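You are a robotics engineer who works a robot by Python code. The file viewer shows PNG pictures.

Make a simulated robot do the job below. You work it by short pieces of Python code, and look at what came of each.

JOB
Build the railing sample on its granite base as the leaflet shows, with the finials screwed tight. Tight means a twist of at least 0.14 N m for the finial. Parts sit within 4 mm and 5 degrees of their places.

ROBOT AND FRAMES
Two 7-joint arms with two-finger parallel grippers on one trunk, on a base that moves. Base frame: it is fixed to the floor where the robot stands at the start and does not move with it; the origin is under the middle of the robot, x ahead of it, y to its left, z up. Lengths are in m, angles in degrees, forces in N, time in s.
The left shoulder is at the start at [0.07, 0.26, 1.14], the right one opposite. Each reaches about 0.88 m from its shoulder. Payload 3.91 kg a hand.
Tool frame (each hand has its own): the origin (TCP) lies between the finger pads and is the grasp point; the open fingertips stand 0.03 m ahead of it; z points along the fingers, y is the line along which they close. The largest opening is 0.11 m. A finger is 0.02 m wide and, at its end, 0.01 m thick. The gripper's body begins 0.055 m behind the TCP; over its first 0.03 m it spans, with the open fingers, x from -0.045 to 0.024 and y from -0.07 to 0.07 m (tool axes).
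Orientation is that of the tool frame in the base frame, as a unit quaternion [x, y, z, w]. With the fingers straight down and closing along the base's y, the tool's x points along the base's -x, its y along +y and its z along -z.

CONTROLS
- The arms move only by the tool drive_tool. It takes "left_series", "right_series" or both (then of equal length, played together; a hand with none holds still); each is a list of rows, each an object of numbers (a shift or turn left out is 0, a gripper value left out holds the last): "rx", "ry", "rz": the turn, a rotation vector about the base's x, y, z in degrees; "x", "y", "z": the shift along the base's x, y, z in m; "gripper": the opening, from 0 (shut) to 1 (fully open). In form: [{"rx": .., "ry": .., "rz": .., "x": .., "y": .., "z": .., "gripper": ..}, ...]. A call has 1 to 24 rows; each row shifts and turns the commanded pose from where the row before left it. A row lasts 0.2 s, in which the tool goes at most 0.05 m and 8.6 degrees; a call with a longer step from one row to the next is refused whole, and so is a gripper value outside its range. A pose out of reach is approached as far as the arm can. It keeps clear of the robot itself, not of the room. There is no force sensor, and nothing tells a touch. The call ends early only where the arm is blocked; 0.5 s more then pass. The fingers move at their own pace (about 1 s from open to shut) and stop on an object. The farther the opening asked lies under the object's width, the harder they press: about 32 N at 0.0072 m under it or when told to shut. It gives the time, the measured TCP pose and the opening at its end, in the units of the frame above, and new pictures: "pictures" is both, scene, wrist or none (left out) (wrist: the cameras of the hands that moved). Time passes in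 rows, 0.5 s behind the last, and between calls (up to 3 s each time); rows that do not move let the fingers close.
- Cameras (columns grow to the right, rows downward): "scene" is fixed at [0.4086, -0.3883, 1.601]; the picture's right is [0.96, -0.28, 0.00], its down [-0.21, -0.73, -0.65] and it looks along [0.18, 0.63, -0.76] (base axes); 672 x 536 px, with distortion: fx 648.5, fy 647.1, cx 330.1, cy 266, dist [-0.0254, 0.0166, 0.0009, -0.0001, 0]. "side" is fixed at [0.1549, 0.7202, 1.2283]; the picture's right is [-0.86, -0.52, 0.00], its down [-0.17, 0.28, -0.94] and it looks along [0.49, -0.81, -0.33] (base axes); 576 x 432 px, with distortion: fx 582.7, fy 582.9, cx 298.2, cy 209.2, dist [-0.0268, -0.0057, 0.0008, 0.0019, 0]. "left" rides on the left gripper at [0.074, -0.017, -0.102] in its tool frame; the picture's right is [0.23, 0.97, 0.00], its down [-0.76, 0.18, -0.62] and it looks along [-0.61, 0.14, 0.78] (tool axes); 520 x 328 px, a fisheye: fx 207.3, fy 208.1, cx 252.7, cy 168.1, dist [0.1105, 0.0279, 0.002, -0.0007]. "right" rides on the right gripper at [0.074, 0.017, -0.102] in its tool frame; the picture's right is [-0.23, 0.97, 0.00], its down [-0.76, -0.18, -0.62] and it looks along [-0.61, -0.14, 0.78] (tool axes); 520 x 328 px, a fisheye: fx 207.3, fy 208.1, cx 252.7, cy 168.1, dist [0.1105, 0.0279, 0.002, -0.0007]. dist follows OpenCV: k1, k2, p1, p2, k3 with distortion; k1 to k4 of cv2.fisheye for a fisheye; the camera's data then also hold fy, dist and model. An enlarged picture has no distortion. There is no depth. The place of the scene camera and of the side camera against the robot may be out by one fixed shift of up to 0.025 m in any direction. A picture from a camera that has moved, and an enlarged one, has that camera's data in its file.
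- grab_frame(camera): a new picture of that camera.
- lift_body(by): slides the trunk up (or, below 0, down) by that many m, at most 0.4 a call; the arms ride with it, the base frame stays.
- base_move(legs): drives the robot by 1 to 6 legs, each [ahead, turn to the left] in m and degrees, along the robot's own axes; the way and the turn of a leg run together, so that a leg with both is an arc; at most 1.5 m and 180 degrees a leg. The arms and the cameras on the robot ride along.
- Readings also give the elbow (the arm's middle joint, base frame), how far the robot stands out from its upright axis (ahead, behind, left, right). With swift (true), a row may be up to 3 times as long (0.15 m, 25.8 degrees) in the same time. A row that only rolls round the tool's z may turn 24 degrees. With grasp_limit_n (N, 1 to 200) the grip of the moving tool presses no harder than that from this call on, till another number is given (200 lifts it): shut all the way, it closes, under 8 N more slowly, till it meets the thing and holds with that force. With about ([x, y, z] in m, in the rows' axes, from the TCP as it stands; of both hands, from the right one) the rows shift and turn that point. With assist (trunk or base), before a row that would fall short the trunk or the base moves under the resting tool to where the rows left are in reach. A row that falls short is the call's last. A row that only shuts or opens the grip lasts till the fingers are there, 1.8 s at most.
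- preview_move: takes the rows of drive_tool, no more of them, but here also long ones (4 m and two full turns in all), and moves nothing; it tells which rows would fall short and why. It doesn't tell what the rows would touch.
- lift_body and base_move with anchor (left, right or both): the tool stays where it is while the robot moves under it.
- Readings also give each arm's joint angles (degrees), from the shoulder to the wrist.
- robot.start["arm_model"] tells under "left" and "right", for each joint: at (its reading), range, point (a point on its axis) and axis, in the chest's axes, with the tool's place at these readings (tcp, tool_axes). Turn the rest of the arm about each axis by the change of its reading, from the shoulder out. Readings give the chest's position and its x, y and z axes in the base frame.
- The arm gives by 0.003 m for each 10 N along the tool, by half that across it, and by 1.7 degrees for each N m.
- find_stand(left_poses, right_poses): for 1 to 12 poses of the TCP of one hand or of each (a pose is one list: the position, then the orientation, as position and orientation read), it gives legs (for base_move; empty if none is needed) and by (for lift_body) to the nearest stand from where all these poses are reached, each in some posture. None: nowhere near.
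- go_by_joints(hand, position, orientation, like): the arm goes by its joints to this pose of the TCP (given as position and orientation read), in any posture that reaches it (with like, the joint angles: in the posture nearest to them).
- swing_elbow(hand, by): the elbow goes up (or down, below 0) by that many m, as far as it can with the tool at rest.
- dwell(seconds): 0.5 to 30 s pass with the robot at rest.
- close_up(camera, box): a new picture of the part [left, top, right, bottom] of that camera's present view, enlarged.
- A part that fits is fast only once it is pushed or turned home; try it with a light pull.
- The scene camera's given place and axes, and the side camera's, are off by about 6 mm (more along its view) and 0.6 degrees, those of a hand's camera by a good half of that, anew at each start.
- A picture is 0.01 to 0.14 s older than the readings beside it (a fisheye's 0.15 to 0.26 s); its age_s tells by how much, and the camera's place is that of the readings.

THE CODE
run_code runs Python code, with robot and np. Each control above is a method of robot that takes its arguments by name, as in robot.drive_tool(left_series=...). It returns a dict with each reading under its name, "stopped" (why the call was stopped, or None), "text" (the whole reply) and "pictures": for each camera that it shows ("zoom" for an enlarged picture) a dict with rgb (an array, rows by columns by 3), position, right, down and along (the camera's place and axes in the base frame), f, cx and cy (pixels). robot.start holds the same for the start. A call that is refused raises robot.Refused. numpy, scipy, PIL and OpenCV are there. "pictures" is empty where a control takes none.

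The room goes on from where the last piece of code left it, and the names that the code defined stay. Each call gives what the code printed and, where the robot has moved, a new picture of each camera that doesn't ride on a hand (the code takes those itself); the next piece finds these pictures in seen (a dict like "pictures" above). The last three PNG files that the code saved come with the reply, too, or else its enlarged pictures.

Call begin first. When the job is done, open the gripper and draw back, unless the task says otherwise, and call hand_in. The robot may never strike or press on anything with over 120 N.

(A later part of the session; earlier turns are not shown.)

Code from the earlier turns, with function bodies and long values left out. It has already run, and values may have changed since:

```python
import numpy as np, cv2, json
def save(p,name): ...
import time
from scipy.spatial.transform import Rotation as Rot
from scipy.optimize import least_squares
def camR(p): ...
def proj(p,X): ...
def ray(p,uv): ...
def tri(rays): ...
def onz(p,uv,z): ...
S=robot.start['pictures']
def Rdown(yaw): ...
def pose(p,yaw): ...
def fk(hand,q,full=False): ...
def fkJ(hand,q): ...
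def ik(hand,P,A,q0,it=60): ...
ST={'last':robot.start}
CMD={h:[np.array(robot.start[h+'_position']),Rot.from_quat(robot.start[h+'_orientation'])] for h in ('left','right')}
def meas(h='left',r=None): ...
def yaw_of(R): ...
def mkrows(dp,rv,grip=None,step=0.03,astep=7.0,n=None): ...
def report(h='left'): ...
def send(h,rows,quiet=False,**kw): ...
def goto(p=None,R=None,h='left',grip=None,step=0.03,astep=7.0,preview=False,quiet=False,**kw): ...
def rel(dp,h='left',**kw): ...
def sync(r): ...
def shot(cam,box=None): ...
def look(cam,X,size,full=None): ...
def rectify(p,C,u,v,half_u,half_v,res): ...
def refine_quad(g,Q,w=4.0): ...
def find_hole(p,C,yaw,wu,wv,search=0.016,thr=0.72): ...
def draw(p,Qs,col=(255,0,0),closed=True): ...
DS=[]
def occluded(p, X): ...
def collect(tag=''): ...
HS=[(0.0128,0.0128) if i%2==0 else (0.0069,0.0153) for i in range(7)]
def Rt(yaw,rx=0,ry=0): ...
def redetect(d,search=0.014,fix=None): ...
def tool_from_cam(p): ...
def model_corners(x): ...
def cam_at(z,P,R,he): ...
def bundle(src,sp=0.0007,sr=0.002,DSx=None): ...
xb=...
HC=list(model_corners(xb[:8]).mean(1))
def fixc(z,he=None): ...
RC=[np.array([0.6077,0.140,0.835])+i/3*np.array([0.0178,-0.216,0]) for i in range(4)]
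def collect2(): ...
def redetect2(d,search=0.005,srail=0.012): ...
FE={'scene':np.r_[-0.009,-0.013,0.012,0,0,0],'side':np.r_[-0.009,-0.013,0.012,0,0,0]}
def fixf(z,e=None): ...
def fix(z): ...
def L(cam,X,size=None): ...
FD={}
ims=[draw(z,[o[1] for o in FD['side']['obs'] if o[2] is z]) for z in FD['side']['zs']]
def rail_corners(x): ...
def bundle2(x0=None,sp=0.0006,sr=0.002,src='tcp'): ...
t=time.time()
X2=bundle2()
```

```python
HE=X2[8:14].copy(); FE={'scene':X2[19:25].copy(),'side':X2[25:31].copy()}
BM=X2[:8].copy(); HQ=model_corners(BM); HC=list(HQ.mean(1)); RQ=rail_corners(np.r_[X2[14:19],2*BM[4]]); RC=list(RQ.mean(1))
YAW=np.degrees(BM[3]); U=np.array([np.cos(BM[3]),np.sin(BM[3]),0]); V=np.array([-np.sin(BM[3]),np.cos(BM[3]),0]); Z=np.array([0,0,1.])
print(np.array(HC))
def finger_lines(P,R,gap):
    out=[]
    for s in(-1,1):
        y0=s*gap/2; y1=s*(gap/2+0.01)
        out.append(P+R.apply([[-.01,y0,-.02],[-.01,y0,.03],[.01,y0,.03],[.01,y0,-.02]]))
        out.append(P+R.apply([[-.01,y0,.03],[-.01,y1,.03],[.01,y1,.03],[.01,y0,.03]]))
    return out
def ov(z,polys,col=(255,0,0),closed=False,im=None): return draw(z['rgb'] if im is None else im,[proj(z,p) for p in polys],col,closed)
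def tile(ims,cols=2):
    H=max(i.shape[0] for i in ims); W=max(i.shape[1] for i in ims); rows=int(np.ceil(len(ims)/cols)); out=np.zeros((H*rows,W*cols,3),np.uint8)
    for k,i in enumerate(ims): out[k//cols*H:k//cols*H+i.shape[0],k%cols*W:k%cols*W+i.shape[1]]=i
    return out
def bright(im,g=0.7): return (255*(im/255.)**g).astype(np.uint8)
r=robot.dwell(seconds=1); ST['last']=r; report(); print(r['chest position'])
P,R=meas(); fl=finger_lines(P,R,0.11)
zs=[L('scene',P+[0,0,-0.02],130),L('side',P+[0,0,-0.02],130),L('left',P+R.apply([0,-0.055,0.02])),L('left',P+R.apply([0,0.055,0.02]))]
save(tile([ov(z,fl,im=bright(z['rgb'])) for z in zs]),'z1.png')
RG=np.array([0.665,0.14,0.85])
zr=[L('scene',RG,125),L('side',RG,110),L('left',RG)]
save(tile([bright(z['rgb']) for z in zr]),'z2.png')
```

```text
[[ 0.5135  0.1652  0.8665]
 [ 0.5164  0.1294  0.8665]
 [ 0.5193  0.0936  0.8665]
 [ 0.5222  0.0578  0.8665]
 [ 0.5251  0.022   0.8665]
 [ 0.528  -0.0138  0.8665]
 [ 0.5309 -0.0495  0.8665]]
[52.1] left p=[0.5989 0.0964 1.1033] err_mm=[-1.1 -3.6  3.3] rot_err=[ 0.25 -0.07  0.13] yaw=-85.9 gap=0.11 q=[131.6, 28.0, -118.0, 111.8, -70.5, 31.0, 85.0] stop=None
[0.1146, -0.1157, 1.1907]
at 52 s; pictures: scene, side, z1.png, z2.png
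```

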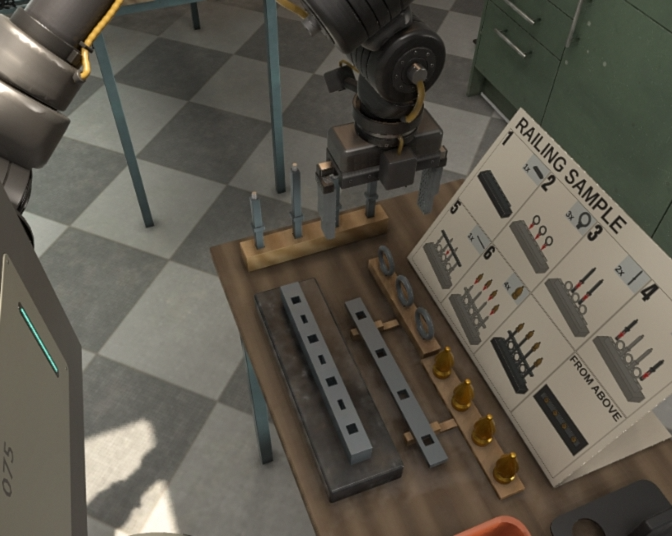

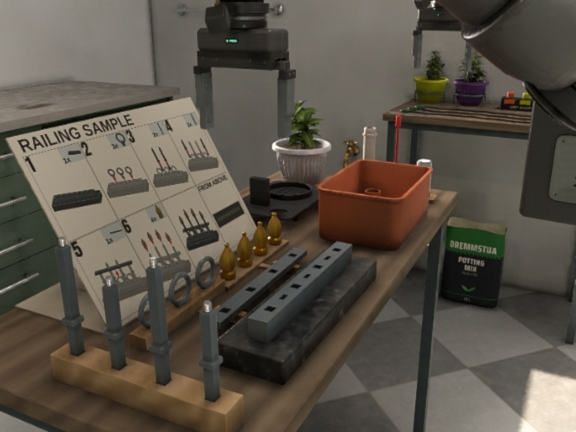

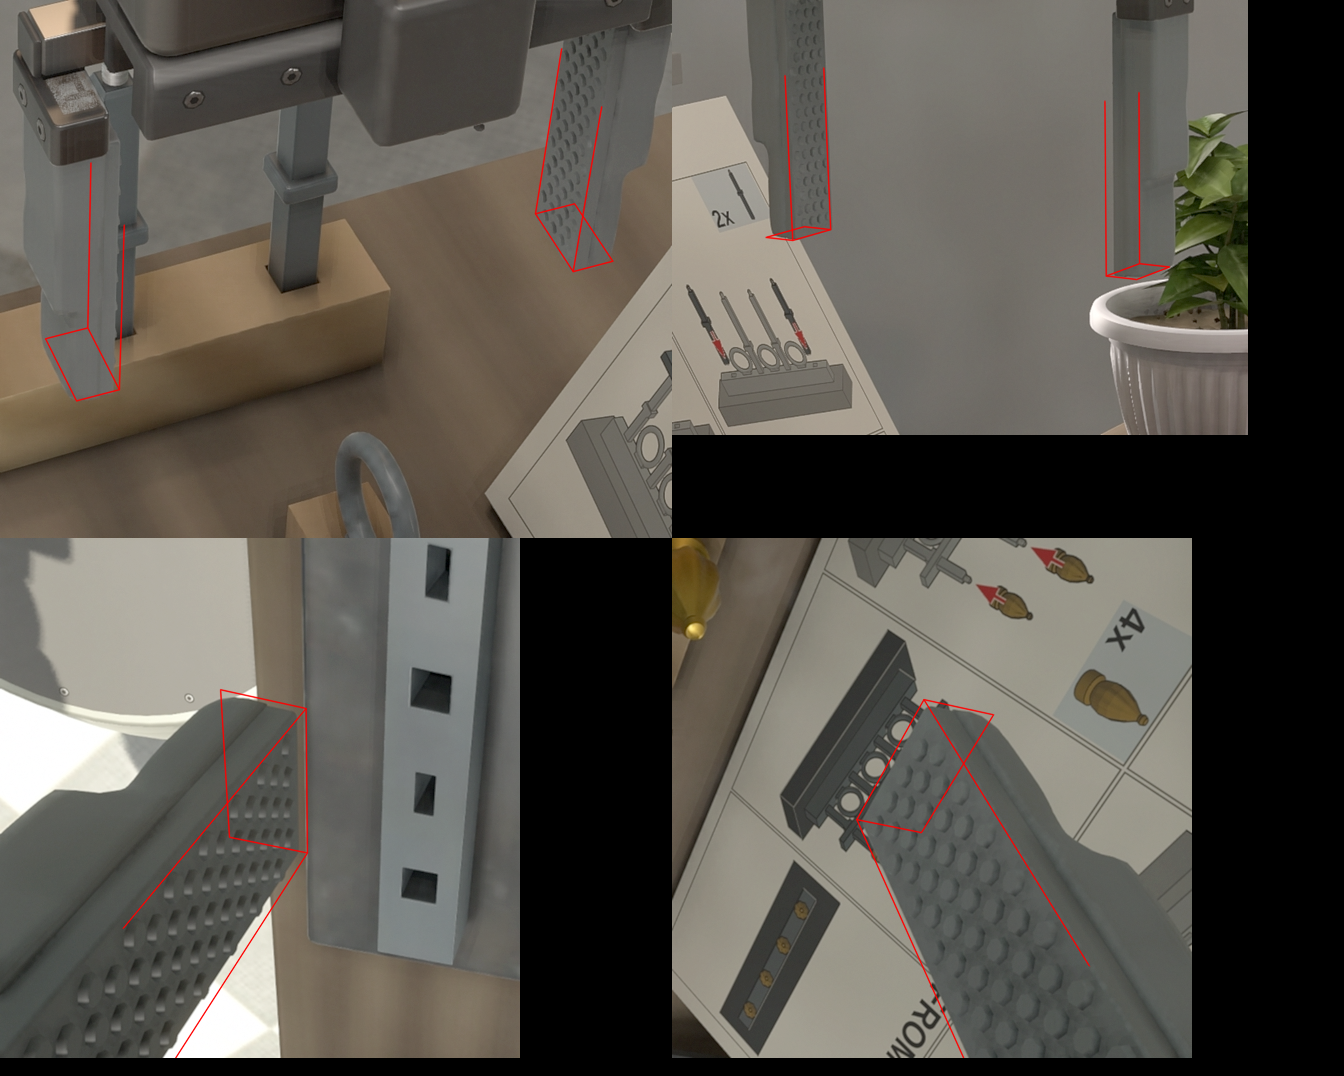

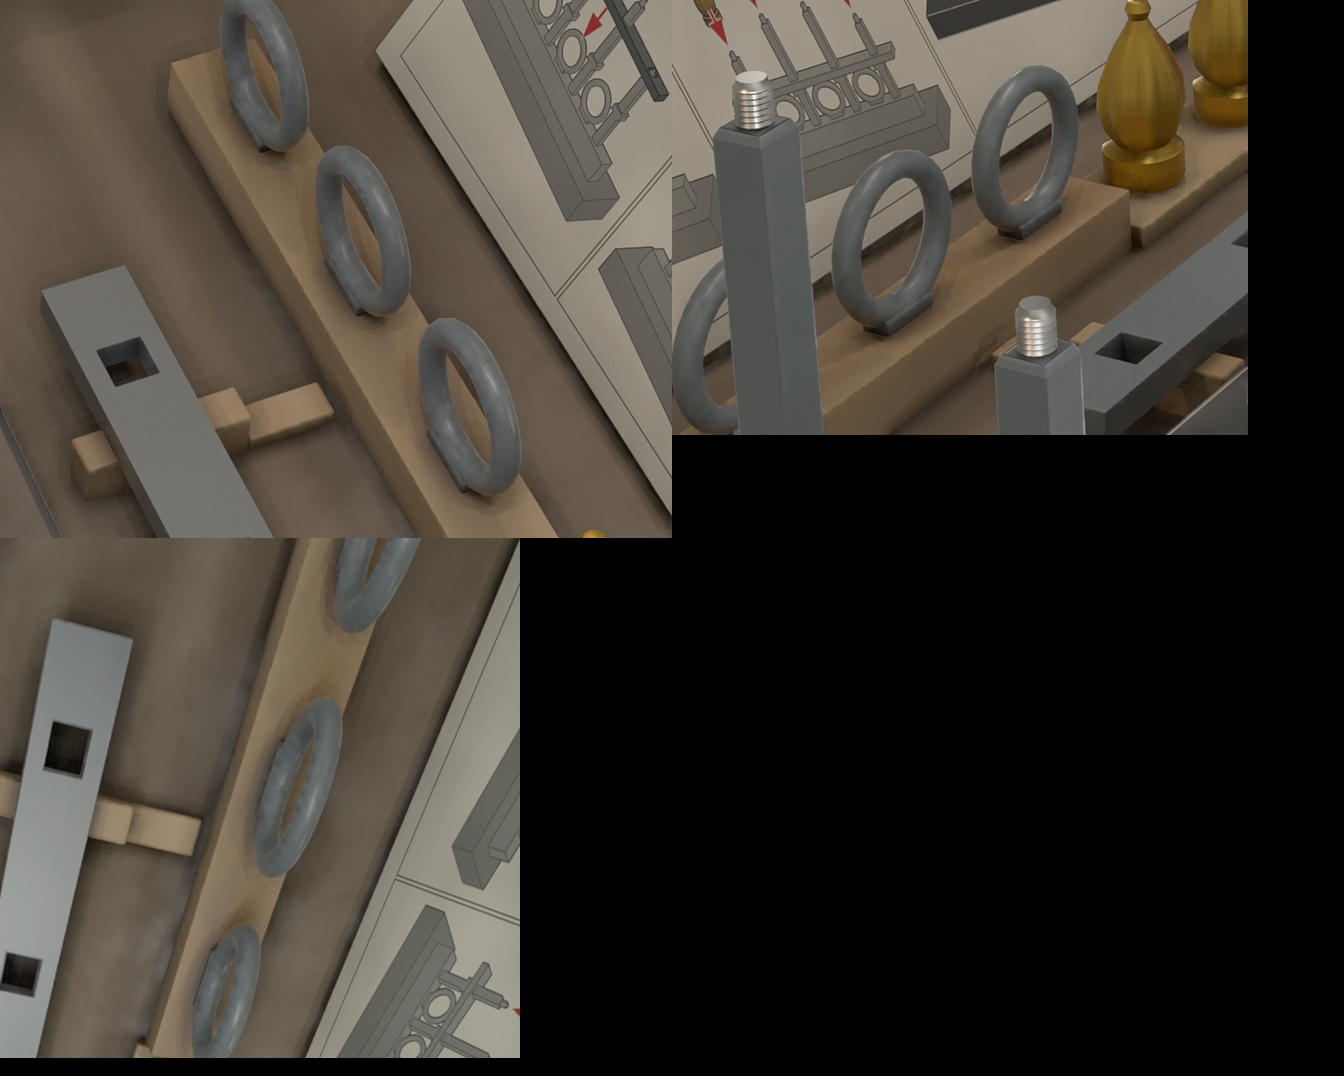

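```python
def prep(z):
    if 'lab' not in z:
        lab=cv2.cvtColor(bright(z['rgb']),cv2.COLOR_RGB2LAB).astype(np.float32); lab[...,1:]*=2.5
        z['lab']=cv2.GaussianBlur(lab,(0,0),0.9)
    return z['lab']
def edge_search(z,pts,nrm,w):
    lab=prep(z); ss=np.arange(-w,w+.01,0.5); tn=np.c_[-nrm[:,1],nrm[:,0]]; pr=0
    for t in(-2,0,2):
        XY=(pts+t*tn)[:,None,:]+ss[None,:,None]*nrm[:,None,:]
        pr=pr+cv2.remap(lab,XY[...,0].astype(np.float32),XY[...,1].astype(np.float32),cv2.INTER_LINEAR,borderMode=cv2.BORDER_REPLICATE)/3
    g=np.linalg.norm(np.gradient(pr,axis=1),axis=2)*2; gw=g*np.exp(-0.5*(ss/(0.8*w))**2)
    k=np.clip(np.argmax(gw,1),1,len(ss)-2); i=np.arange(len(k)); a,b,c=g[i,k-1],g[i,k],g[i,k+1]
    d=np.clip(0.5*(a-c)/np.minimum(a-2*b+c,-1e-6),-1,1)
    return ss[k]+d*0.5,b
def efit(model,x0,sig,zs,ws=(10,6,4,3),gmin=1.5,verbose=True,masks=None):
    x=np.array(x0,float); x0=x.copy(); sig=np.array(sig,float); free=sig>0
    for w in ws:
        data=[]
        for z in zs:
            Pm,Tm,vis=model(x,z); uv=proj(z,Pm); t=proj(z,Pm+Tm*1e-4)-uv; t/=np.linalg.norm(t,axis=1)[:,None]+1e-12; n=np.c_[t[:,1],-t[:,0]]
            H,W=z['rgb'].shape[:2]; ok=vis&(uv[:,0]>w)&(uv[:,0]<W-w)&(uv[:,1]>w)&(uv[:,1]<H-w)
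            s,g=edge_search(z,uv,n,w); ok&=g>gmin
            data.append((z,ok,uv+n*s[:,None],n,np.minimum(g/5,1)))
        def res(y):
            xx=x.copy(); xx[free]=y
            return np.concatenate([(((proj(z,model(xx,z)[0])-q)*n).sum(1)*wt)[ok]/max(0.6,w/5) for z,ok,q,n,wt in data]+[(y-x0[free])/sig[free]])
        s=least_squares(res,x[free],x_scale=sig[free],loss='cauchy',max_nfev=20); x[free]=s.x
    if verbose:
        print('  fit n',[int(d[1].sum()) for d in data],'med px',[round(float(np.median(np.abs((((proj(z,model(x,z)[0])-q)*n).sum(1))[ok]))),2) if ok.any() else None for z,ok,q,n,wt in data])
    return x
def ovm(model,x,z,im=None,col=(255,0,0)):
    im=bright(z['rgb']) if im is None else im; Pm,Tm,vis=model(x,z)
    for q in proj(z,Pm[vis]):
        if np.all(np.abs(q)<3000): cv2.circle(im,(int(round(q[0]*16)),int(round(q[1]*16))),14,col,-1,cv2.LINE_AA,4)
    return im
def frame(x): return (Rot.from_rotvec([0,0,x[5]])*Rot.from_rotvec([x[3],x[4],0])).as_matrix()
def ring_model(x,z):
    C=x[:3]; A=frame(x); Rm,r=x[6],x[7]; ph=np.radians(np.arange(-135,136,6.))
    c=C+Rm*(np.sin(ph)[:,None]*A[:,1]+np.cos(ph)[:,None]*A[:,2]); t=np.cos(ph)[:,None]*A[:,1]-np.sin(ph)[:,None]*A[:,2]
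    v=c-z['position']; v/=np.linalg.norm(v,axis=1)[:,None]; n=np.cross(t,v); n/=np.linalg.norm(n,axis=1)[:,None]
    P=np.vstack([c+r*n,c-r*n]); T=np.vstack([t,t])
    # hidden by the ring itself?
    al=np.radians(np.arange(0,360,5.)); cc=C+Rm*(np.sin(al)[:,None]*A[:,1]+np.cos(al)[:,None]*A[:,2])
    d=P-z['position']; d/=np.linalg.norm(d,axis=1)[:,None]
    dist=np.linalg.norm(np.cross((cc-z['position'])[None],d[:,None]),axis=2).min(1)
    return P,T,dist>r*0.97
def zc(z,uv): return ray(z,uv)
g2=tri([ray(zr[0],(363,231)),ray(zr[1],(891-672,238)),ray(zr[2],(299,787-538))]); g3=tri([ray(zr[0],(470,406)),ray(zr[1],(1025-672,148))]); print(g2,g3)
RINGS=[]
for c in [2*g2[0]-g3[0],g2[0],g3[0]]:
    zs=[L('scene',c),L('side',c),L('left',c)]
    x=efit(ring_model,np.r_[c,0,0,np.radians(5),0.02,0.004],[.003]*3+[.02,.02,.05,.002,.001],zs); print(x[:3],np.degrees(x[3:6]),x[6:]*1000); RINGS.append((x,zs))
save(tile([ovm(ring_model,x,z) for x,zs in RINGS[:2] for z in zs],3),'z1.png')
```

```text
(array([0.6789, 0.1549, 0.8456]), [np.float64(0.0007662262384759818), np.float64(0.0009166648406879925), np.float64(0.0014927828773889866)]) (array([0.6849, 0.0895, 0.8458]), [np.float64(0.00012267263635977837), np.float64(0.00012267263635977842)])
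  fit n [77, 51, 50] med px [0.3, 0.33, 2.6]
[0.6715 0.2188 0.846 ] [-0.0606 -0.096   6.4211] [20.6462  3.9061]
  fit n [77, 92, 65] med px [0.42, 0.26, 2.5]
[0.678 0.154 0.846] [-0.1535  0.0696  5.8455] [20.8042  3.9347]
  fit n [77, 92, 66] med px [0.49, 0.26, 2.5]
[0.6845 0.0896 0.846 ] [-0.1725  0.0226  5.8269] [20.8388  3.8811]
at 52 s; pictures: none, as the robot has not moved
```

```python
CMD['left'][0]=CMD['left'][0]+np.array([-0.0013,-0.0027,0.0006])
goto((0.61,0.12,1.06),Rdown(-176),astep=8,grip=0.32)
c=RINGS[0][0][:3]
goto((c[0],c[1],1.04),Rdown(95.8),astep=8)
goto((c[0],c[1],0.925))
r=robot.dwell(seconds=0.8); ST['last']=r; report()
def fl_now(): return finger_lines(*meas(),ST['last']['left_finger_gap'])
zs=[L('scene',c+[0,0,0.03],130),L('side',c+[0,0,0.03],130),L('left',c+[0,0,0.02])]
save(tile([ovm(ring_model,RINGS[0][0],z,ov(z,fl_now(),(0,255,0),im=bright(z['rgb']))) for z in zs]),'z1.png')
```

```text
[55.1] left p=[0.6087 0.1198 1.0607] err_mm=[-1.3 -0.2  0.7] rot_err=[ 0.12 -0.23  0.13] yaw=-175.9 gap=0.0359 q=[129.4, 29.9, -124.7, 112.6, -65.2, 25.8, -7.2] stop=None
[58.0] left p=[0.671  0.218  1.0371] err_mm=[-0.5 -0.8 -2.9] rot_err=[-0.08  0.08  0.28] yaw=96.1 gap=0.0359 q=[125.2, 35.1, -131.2, 94.8, -68.5, 26.6, -119.0] stop=None
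[59.4] left p=[0.6698 0.218  0.9245] err_mm=[-1.7 -0.8 -0.5] rot_err=[-0.09  0.08  0.36] yaw=96.2 gap=0.0359 q=[109.1, 38.0, -125.5, 94.2, -65.5, 13.4, -118.7] stop=None
[60.2] left p=[0.6701 0.2181 0.9246] err_mm=[-1.4 -0.7 -0.4] rot_err=[-0.08 -0.09  0.36] yaw=96.2 gap=0.0359 q=[109.2, 38.0, -125.5, 94.3, -65.5, 13.4, -118.7] stop=None
at 60 s; pictures: scene, side, z1.png
```

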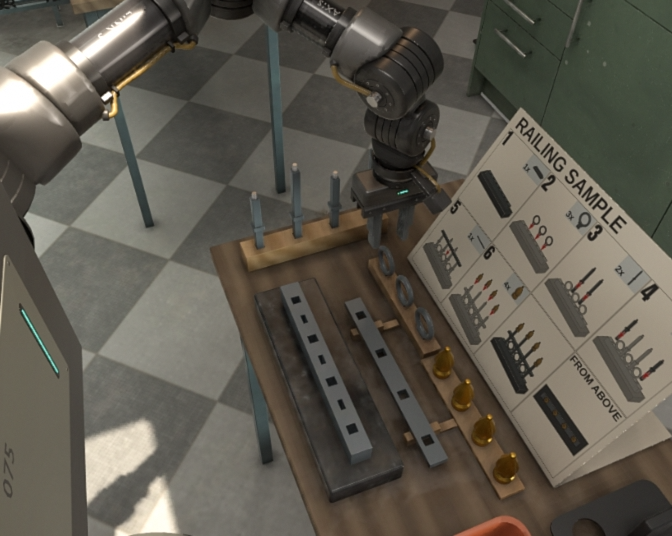

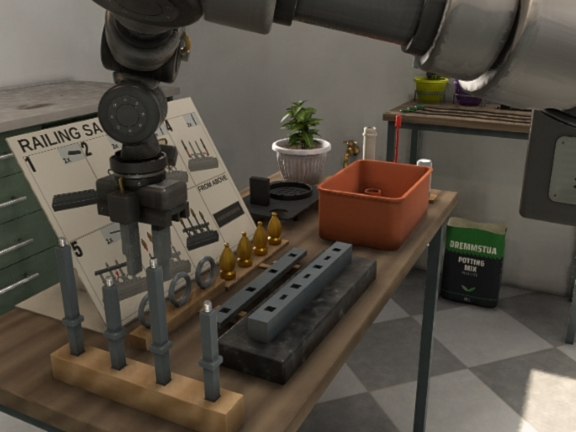

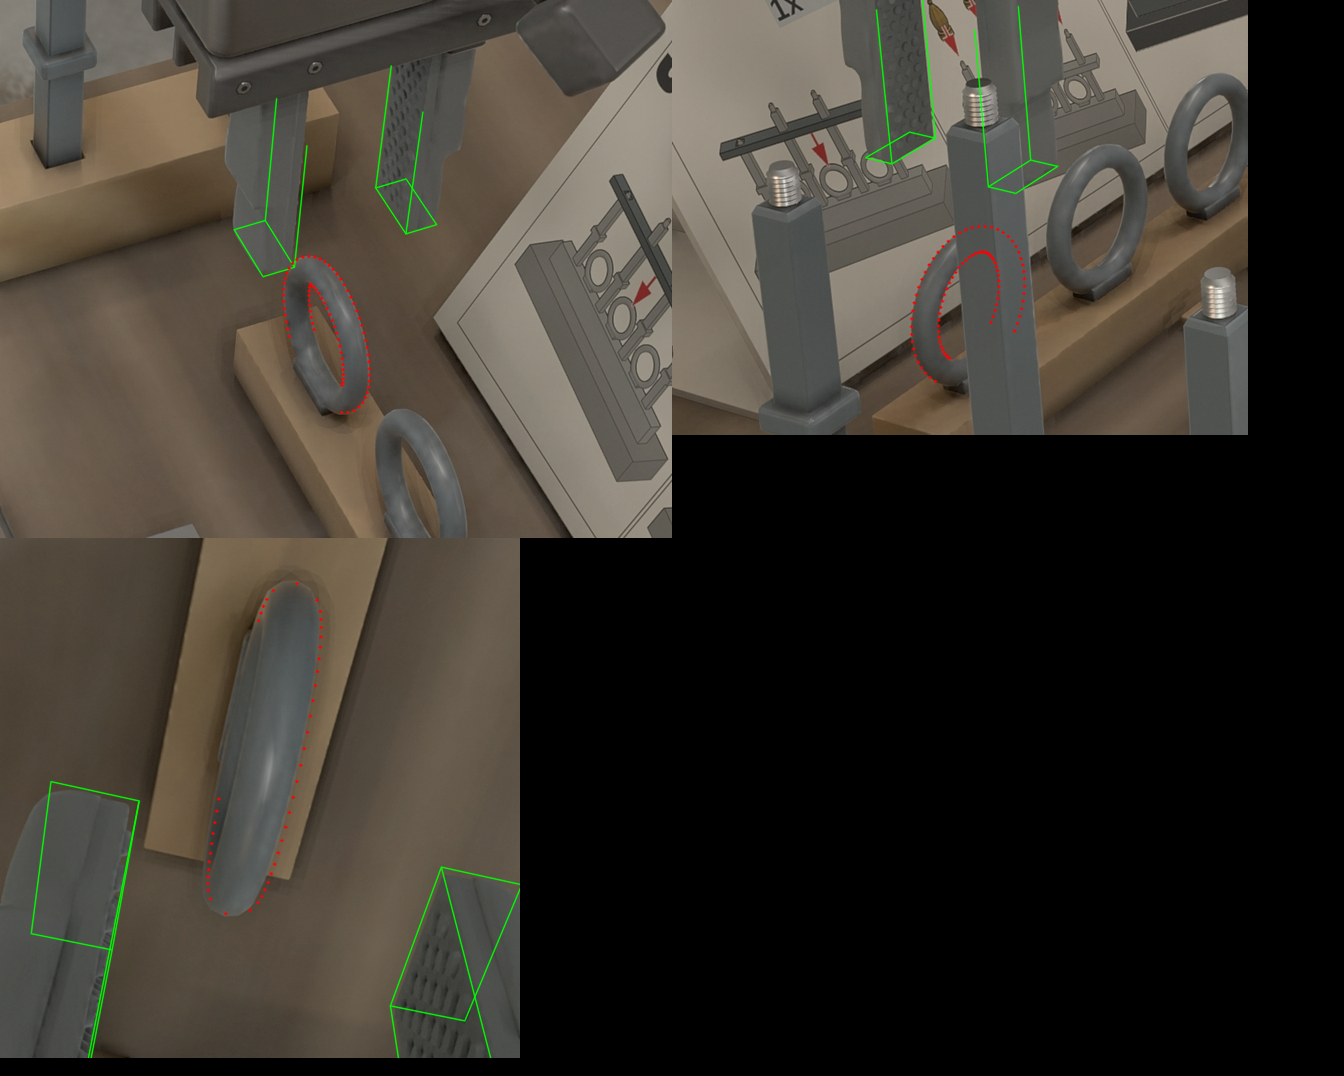

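```python
rel((0.002,0.0007,0),quiet=True)
goto((CMD['left'][0][0],CMD['left'][0][1],0.8545),step=0.015)
r=robot.dwell(seconds=0.6); ST['last']=r; report()
zs=[L('scene',c,112),L('side',c,96),L('left',c)]
save(tile([ovm(ring_model,RINGS[0][0],z,ov(z,fl_now(),(0,255,0),im=bright(z['rgb']))) for z in zs]),'z1.png')
```

```text
[62.0] left p=[0.6714 0.2184 0.8543] err_mm=[-2.1 -1.1 -0.2] rot_err=[-0.08 -0.09  0.36] yaw=96.2 gap=0.0359 q=[100.8, 37.0, -126.3, 90.5, -60.0, 8.4, -120.3] stop=None
[62.6] left p=[0.6715 0.2187 0.8542] err_mm=[-2.  -0.8 -0.3] rot_err=[-0.08 -0.09  0.36] yaw=96.2 gap=0.0359 q=[100.8, 37.0, -126.3, 90.4, -60.0, 8.5, -120.3] stop=None
at 63 s; pictures: scene, side, z1.png
```

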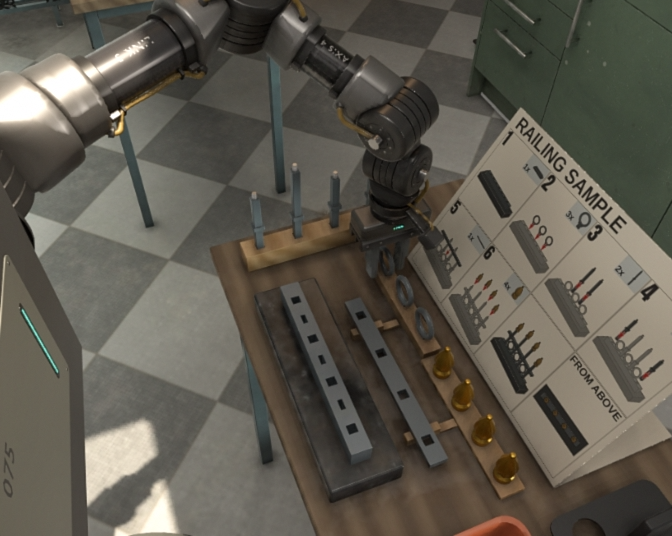

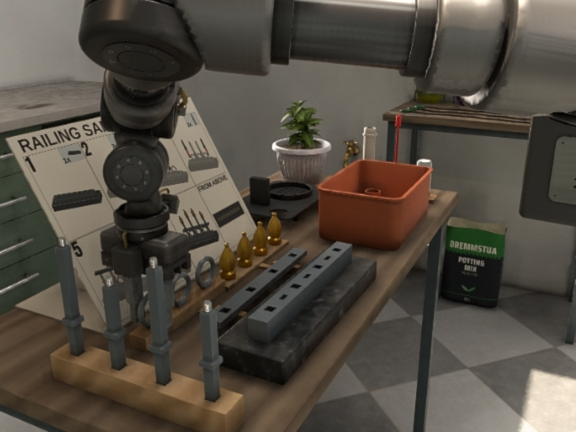

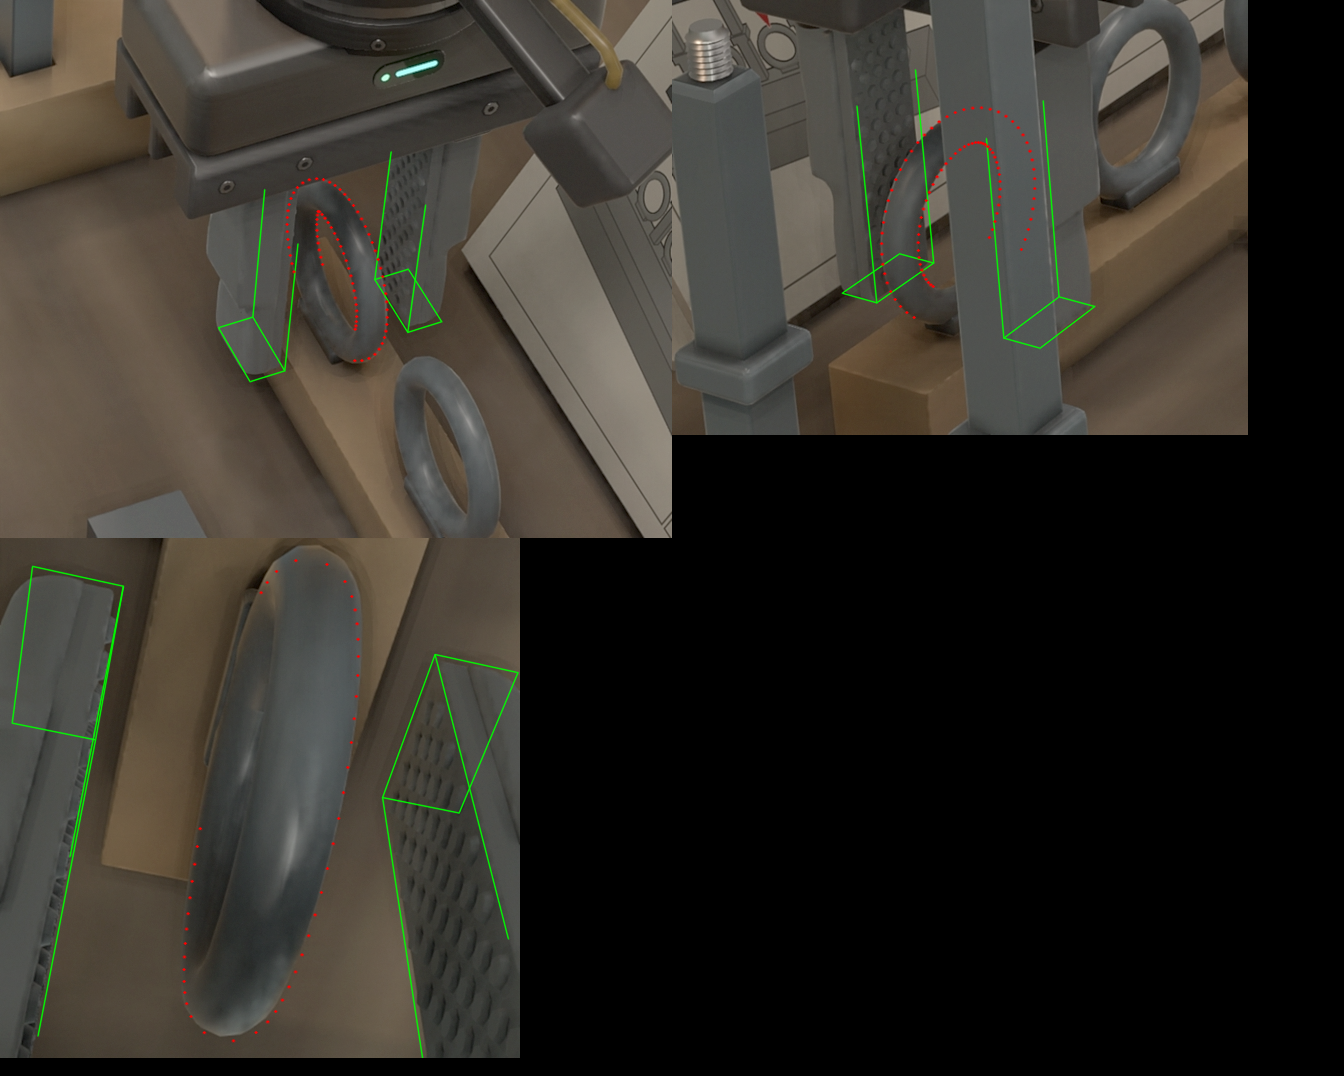

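```python
def grip(g,h='left',**kw):
    r=send(h,[dict(gripper=float(g))],quiet=True,**kw); report(h); return r
def wait(t=0.6,quiet=False):
    ST['last']=robot.dwell(seconds=t)
    if not quiet: report()
grip(0,grasp_limit_n=30); wait()
rel((0,0,0.006),step=0.002)
rel((0,0,0.024),step=0.005)
wait()
zs=[L('scene',c+[0,0,0.01],112),L('side',c+[0,0,0.01],96),L('left',c+[0,0,0.02])]
save(tile([bright(z['rgb']) for z in zs]),'z1.png')
```

```text
[63.4] left p=[0.6716 0.2187 0.8542] err_mm=[-1.9 -0.8 -0.3] rot_err=[-0.08 -0.09  0.36] yaw=96.2 gap=0.0081 q=[100.7, 37.0, -126.3, 90.4, -60.0, 8.5, -120.3] stop=None
[64.0] left p=[0.6716 0.2187 0.8542] err_mm=[-1.9 -0.8 -0.3] rot_err=[-0.08 -0.09  0.36] yaw=96.2 gap=0.0081 q=[100.7, 37.0, -126.3, 90.4, -60.0, 8.5, -120.3] stop=None
[64.9] left p=[0.6721 0.2211 0.8611] err_mm=[-1.4  1.6  0.6] rot_err=[-0.08 -0.09  0.36] yaw=96.2 gap=0.0081 q=[101.5, 37.2, -126.1, 90.8, -60.7, 8.8, -120.2] stop=None
[66.3] left p=[0.6732 0.2189 0.8847] err_mm=[-0.3 -0.6  0.2] rot_err=[-0.08 -0.09  0.36] yaw=96.2 gap=0.0081 q=[104.2, 37.6, -125.4, 91.9, -62.9, 10.4, -119.8] stop=None
[66.9] left p=[0.6732 0.2188 0.8844] err_mm=[-0.3 -0.7 -0.1] rot_err=[-0.08 -0.09  0.36] yaw=96.2 gap=0.0081 q=[104.1, 37.5, -125.5, 91.9, -62.9, 10.4, -119.8] stop=None
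at 67 s; pictures: scene, side, z1.png
```

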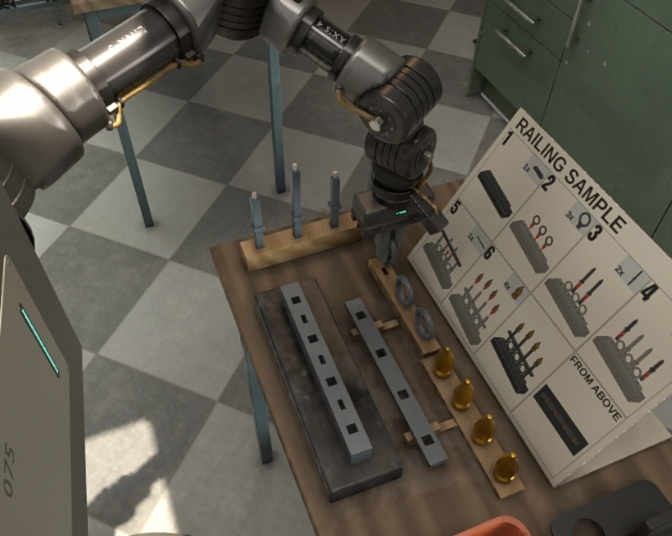

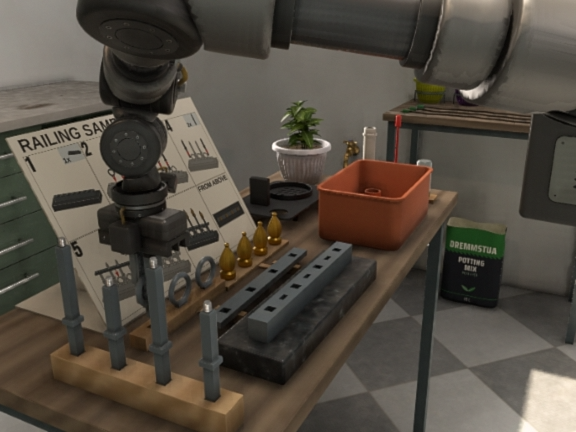

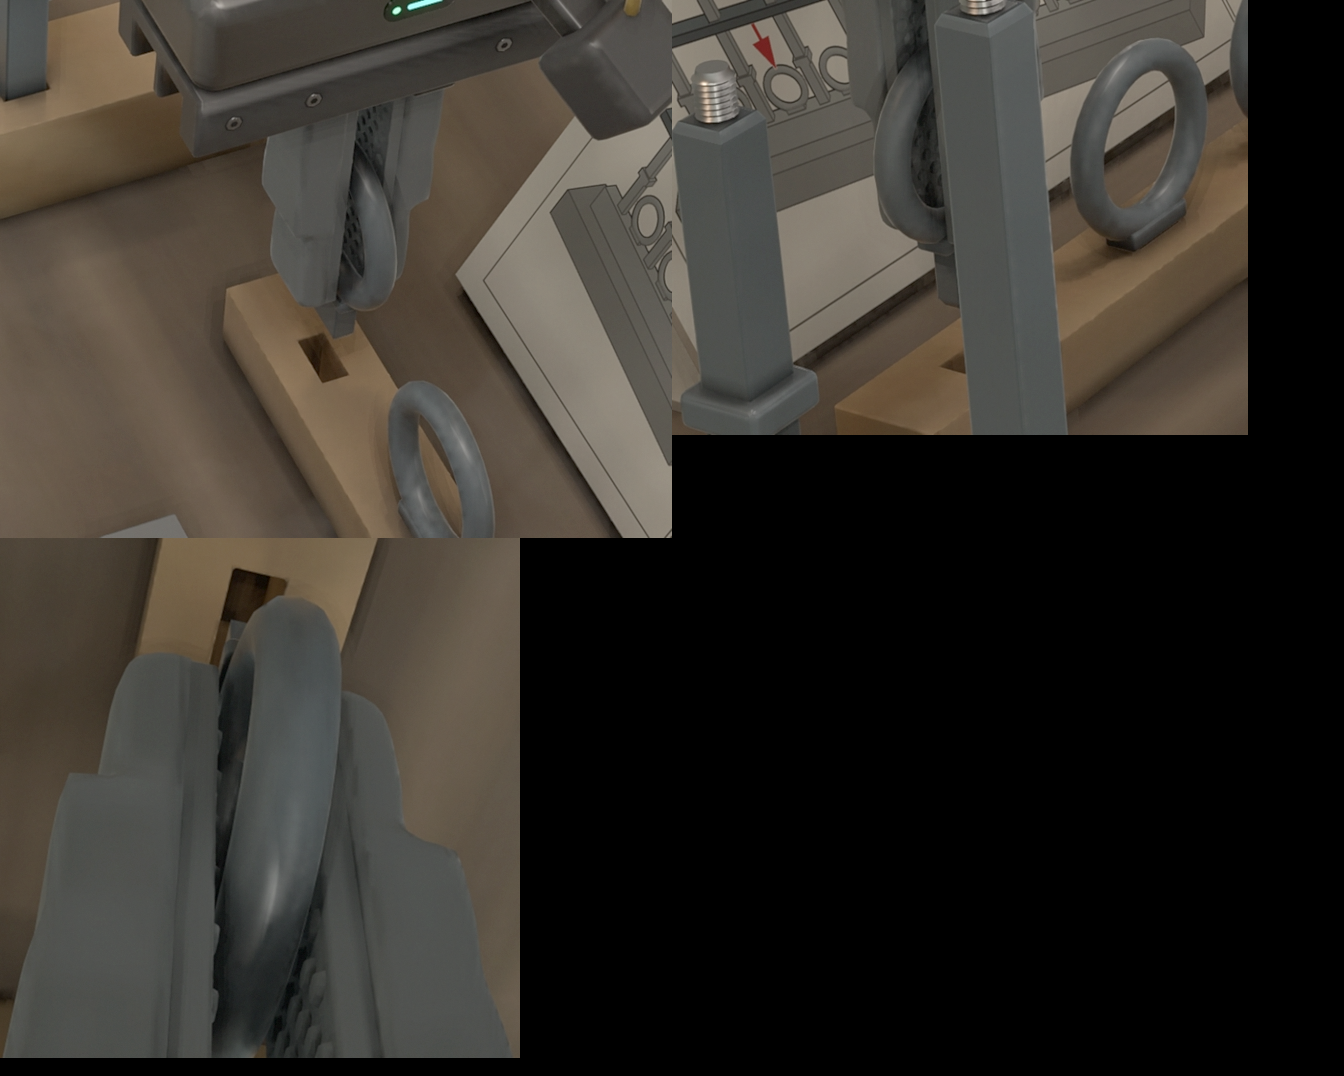

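```python
rel((0,0,0.07))
goto((HC[1][0],HC[1][1],0.955),Rdown(90+YAW-0.3))
goto((HC[1][0],HC[1][1],0.922),step=0.01); wait(0.8)
c=HC[1]+[0,0,0.012]
zs=[L('scene',c,112),L('side',c,96),L('left',c)]
save(tile([ov(z,HQ,(0,255,0),True,im=bright(z['rgb'])) for z in zs]),'z1.png')
def crop(z,X,half=90,k=4,im=None):
    im=bright(z['rgb']) if im is None else im; uv=proj(z,X)[0]
    M=np.array([[k,0,k*(half-uv[0])],[0,k,k*(half-uv[1])]]); q=dict(z); q.pop('lab',None)
    q['rgb']=cv2.warpAffine(z['rgb'],M,(2*half*k,2*half*k),flags=cv2.INTER_CUBIC); q['f']=z['f']*k; q['cx']=z['cx']*k+M[0,2]; q['cy']=z['cy']*k+M[1,2]; q.pop('fy',None)
    return q
cs=[crop(z,c,80,4) for z in zs[:2]]
save(tile([bright(z['rgb'],0.6) for z in cs]),'z2.png')
```

```text
[67.8] left p=[0.6745 0.2182 0.9557] err_mm=[ 1.  -1.3  1.2] rot_err=[-0.08 -0.09  0.36] yaw=96.2 gap=0.0081 q=[111.8, 38.1, -123.4, 93.8, -69.3, 15.8, -119.6] stop=None
[69.7] left p=[0.5145 0.1275 0.9542] err_mm=[-1.9 -1.9 -0.8] rot_err=[-0.16 -0.01  0.27] yaw=94.6 gap=0.0081 q=[113.7, 37.4, -117.1, 134.5, -68.3, 5.0, -81.0] stop=None
[70.9] left p=[0.5149 0.1281 0.9206] err_mm=[-1.5 -1.3 -1.4] rot_err=[-0.08 -0.08  0.27] yaw=94.6 gap=0.0081 q=[108.6, 36.9, -118.4, 133.1, -67.5, -0.5, -82.2] stop=None
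[71.7] left p=[0.5147 0.1279 0.9207] err_mm=[-1.7 -1.5 -1.3] rot_err=[-0.08 -0.08  0.27] yaw=94.6 gap=0.0081 q=[108.6, 36.8, -118.4, 133.1, -67.5, -0.5, -82.2] stop=None
at 72 s; pictures: scene, side, z1.png, z2.png
```

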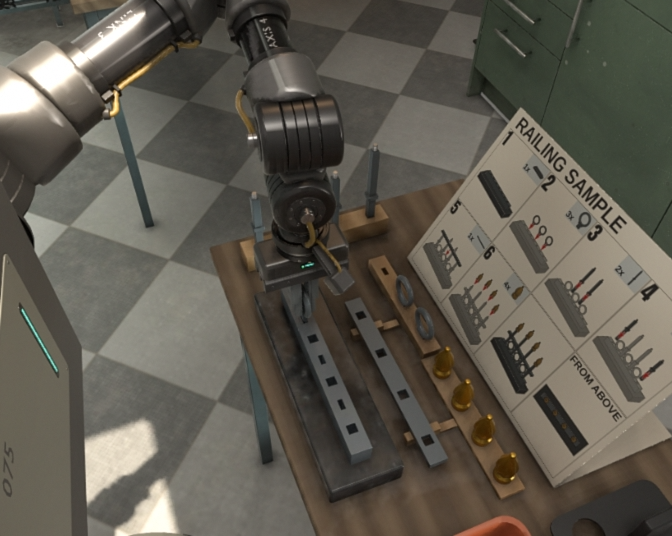

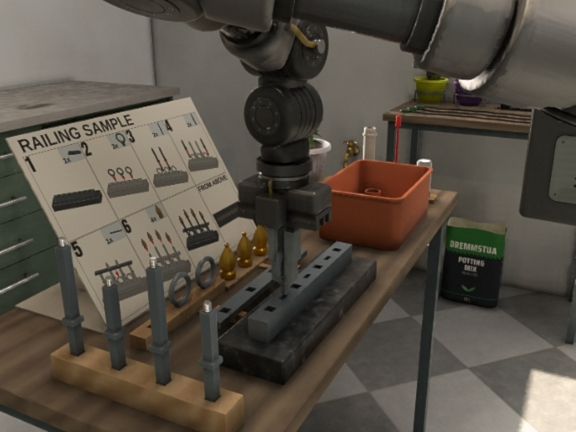

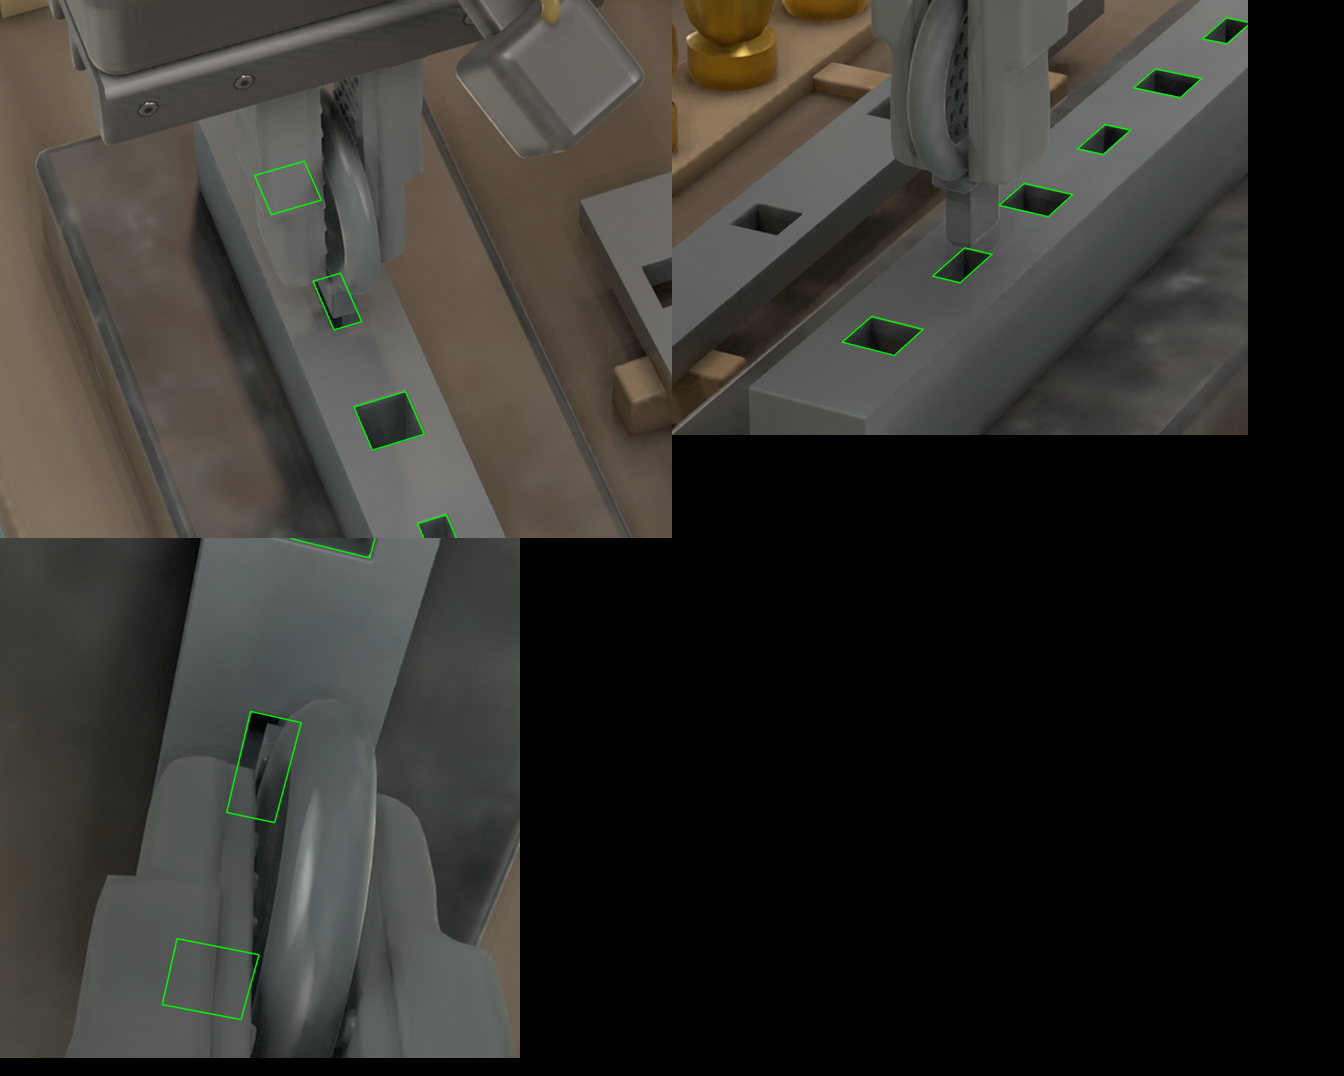

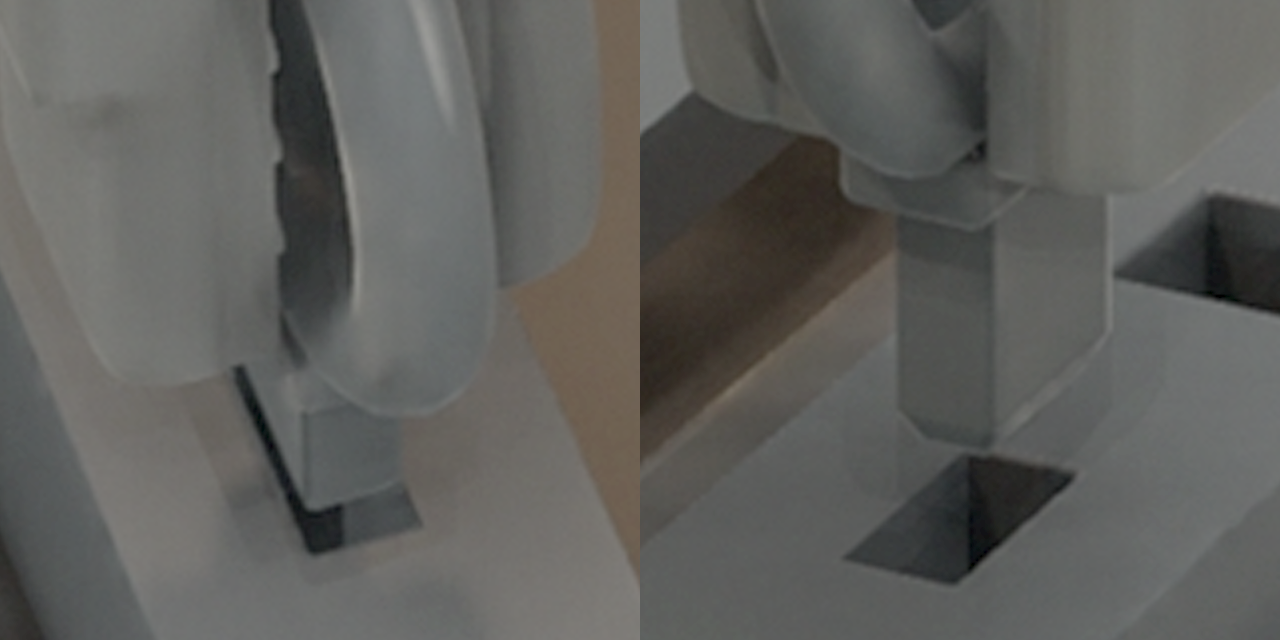

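```python
def uvw(X,C): d=np.array(X)-C; return (np.array([d@U,d@V,d@Z])*1000).round(2)
A_=tri([ray(cs[0],(305,503)),ray(cs[1],(470,330))]); print(uvw(A_[0],HC[1]),A_[1]); zt=A_[0][2]
for z,uv in[(cs[1],(260,408)),(cs[1],(355,432)),(cs[1],(470,330)),(cs[0],(305,503)),(cs[0],(398,478))]: print(uvw(onz(z,uv,zt),HC[1]))
def seg(a,b,n,m=0.12):
    a=np.array(a,float);b=np.array(b,float); t=np.linspace(m,1-m,n)[:,None]; return a+(b-a)*t,np.tile((b-a)/np.linalg.norm(b-a),(n,1))
def hid_by_boxes(P,cam,boxes):
    vis=np.ones(len(P),bool)
    for (O,R,lo,hi) in boxes:
        p=R.inv().apply(P-O); o=R.inv().apply(cam-O); d=o-p; d[np.abs(d)<1e-9]=1e-9
        t1=(np.array(lo)-p)/d; t2=(np.array(hi)-p)/d; tn=np.minimum(t1,t2).max(1); tf=np.maximum(t1,t2).min(1)
        vis&=~((tn<tf)&(tf>0)&(tn<1))
    return vis
def grip_boxes():
    P,R=meas(); g=ST['last']['left_finger_gap']/2+0.0004
    return [(P,R,(-.0112,g,-.06),(.0112,g+.0115,.0308)),(P,R,(-.0112,-g-.0115,-.06),(.0112,-g,.0308)),(P,R,(-.013,g,-.06),(.013,g+.017,.002)),(P,R,(-.013,-g-.017,-.06),(.013,-g,.002)),(P,R,(-.047,-.072,-.12),(.026,.072,-.053))]
GB=grip_boxes()
def ringfull(x,z):
    P,T,vis=ring_model(x,z); A=frame(x); a,b,l=x[8:11]; Ps=[P];Ts=[T];Vs=[vis]
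    cl=A.T@(z['position']-x[:3]); sx,sy=np.sign(cl[0]),np.sign(cl[1])
    if z['cam']!='left':
        top=-0.030 if z['cam']=='side' else -l+0.007
        for s1,s2 in((sx,sy),(-sx,sy),(sx,-sy)):
            p,t=seg((s1*a/2,s2*b/2,top),(s1*a/2,s2*b/2,-l),10); Ps.append(x[:3]+p@A.T);Ts.append(t@A.T);Vs.append(np.ones(10,bool))
    P=np.vstack(Ps); return P,np.vstack(Ts),np.concatenate(Vs)&hid_by_boxes(P,z['position'],GB)
P,R=meas(); x0=np.r_[P+[0,0,0.846-0.8542],0,0,BM[3],0.0209,0.0039,0.006,0.014,P[2]-0.0082-zt]
xr=efit(ringfull,x0,[.002]*3+[.01,.01,.008,.0003,.0002,.0005,.0005,0],zs[:2],ws=(8,5,3,3)); print(uvw(xr[:3],HC[1]),np.degrees(xr[3:6]),xr[6:]*1000,uvw(P,HC[1]))
print('tip',uvw(xr[:3]-frame(xr)[:,2]*xr[10],HC[1]))
cs=[crop(z,c+[0,0,0.012],107,3) for z in zs[:2]]
save(tile([ovm(ringfull,xr,z) for z in cs]),'z2.png')
```

```text
[-4.32 -9.42  8.16] [np.float64(5.9092226312444075e-05), np.float64(5.909222631254003e-05)]
[1.54 4.15 8.16]
[-4.44  4.31  8.16]
[-4.39 -9.39  8.16]
[-4.26 -9.39  8.16]
[ 1.37 -9.56  8.16]
  fit n [43, 58] med px [0.27, 0.09]
[-1.41 -2.54 46.97] [ 0.2079 -0.2103  4.5509] [20.8013  4.0584  6.1038 12.9186 37.8203] [-1.79 -1.35 54.18]
tip [-1.28 -2.4   9.15]
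at 72 s; pictures: z2.png
```

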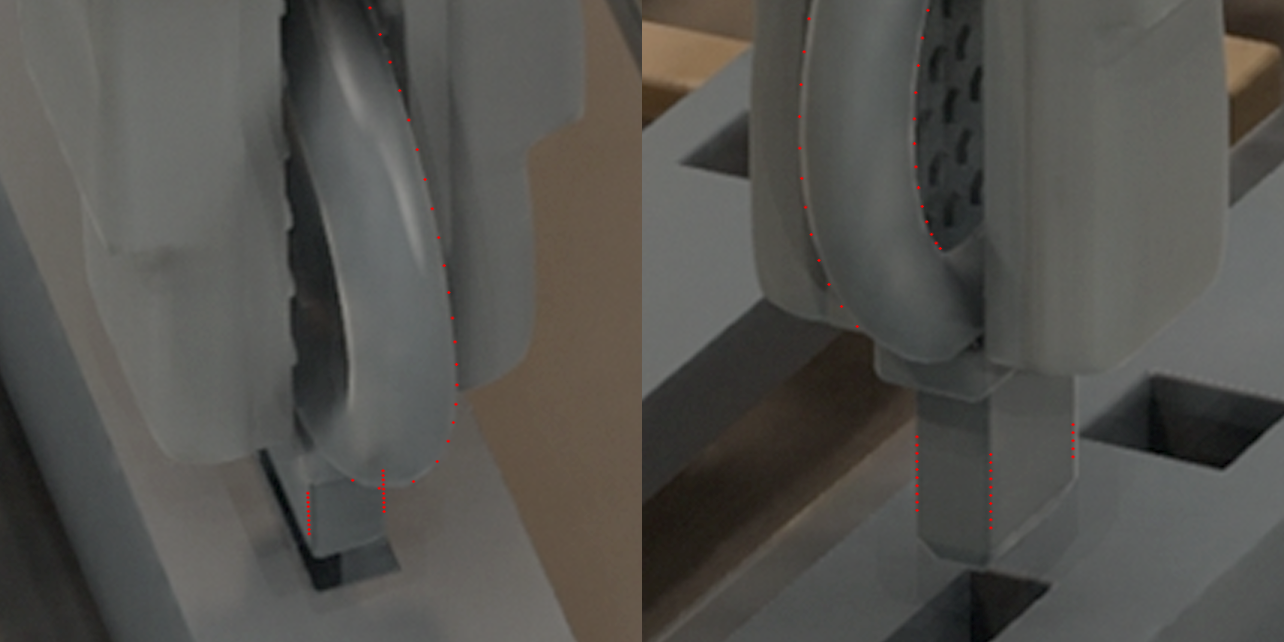

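```python
def ruv(du,dv,dz,**kw): return rel((du*U+dv*V+dz*Z)/1000,**kw)
def meas_ring(slot,xprev,show=True,ws=(8,5,3,3)):
    global GB
    GB=grip_boxes(); c=HC[slot]+[0,0,0.012]
    zs=[L('scene',c,112),L('side',c,96)]
    x0=xprev.copy(); x0[6:11]=[0.0209,0.004,0.0059,0.0137,0.0385]
    x=efit(ringfull,x0,[.002]*3+[.01,.01,.008,0,0,0,0,0],zs,ws=ws)
    print('centre',uvw(x[:3],HC[slot]),'tip',uvw(x[:3]-frame(x)[:,2]*0.0404,HC[slot]),'ang',np.degrees(x[3:6]).round(2),'tcp',uvw(meas()[0],HC[slot]),'cmd',uvw(CMD['left'][0],HC[slot]))
    if show:
        cs=[crop(z,c,107,3) for z in zs]; save(tile([ovm(ringfull,x,z) for z in cs]),'z2.png')
    return x
d=np.array([1.43,2.55,-3.5]); ruv(*d,step=0.002); wait(0.6)
xr[:3]+=(d[0]*U+d[1]*V+d[2]*Z)/1000
xr=meas_ring(1,xr)
```

```text
[72.7] left p=[0.5167 0.1304 0.917 ] err_mm=[-0.9 -1.6 -1.5] rot_err=[-0.08 -0.08  0.27] yaw=94.6 gap=0.0081 q=[109.1, 36.9, -119.9, 132.8, -66.4, -0.8, -83.0] stop=None
[73.3] left p=[0.517  0.1304 0.9171] err_mm=[-0.6 -1.6 -1.4] rot_err=[-0.08 -0.08  0.27] yaw=94.6 gap=0.0081 q=[109.1, 36.9, -119.9, 132.7, -66.4, -0.8, -83.0] stop=None
  fit n [46, 61] med px [0.4, 0.29]
centre [ 0.16  0.1  42.95] tip [0.23 0.18 2.55] ang [ 0.11 -0.1   4.7 ] tcp [ 0.71  0.96 50.58] cmd [ 1.43  2.55 51.98]
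at 73 s; pictures: scene, side, z2.png
```

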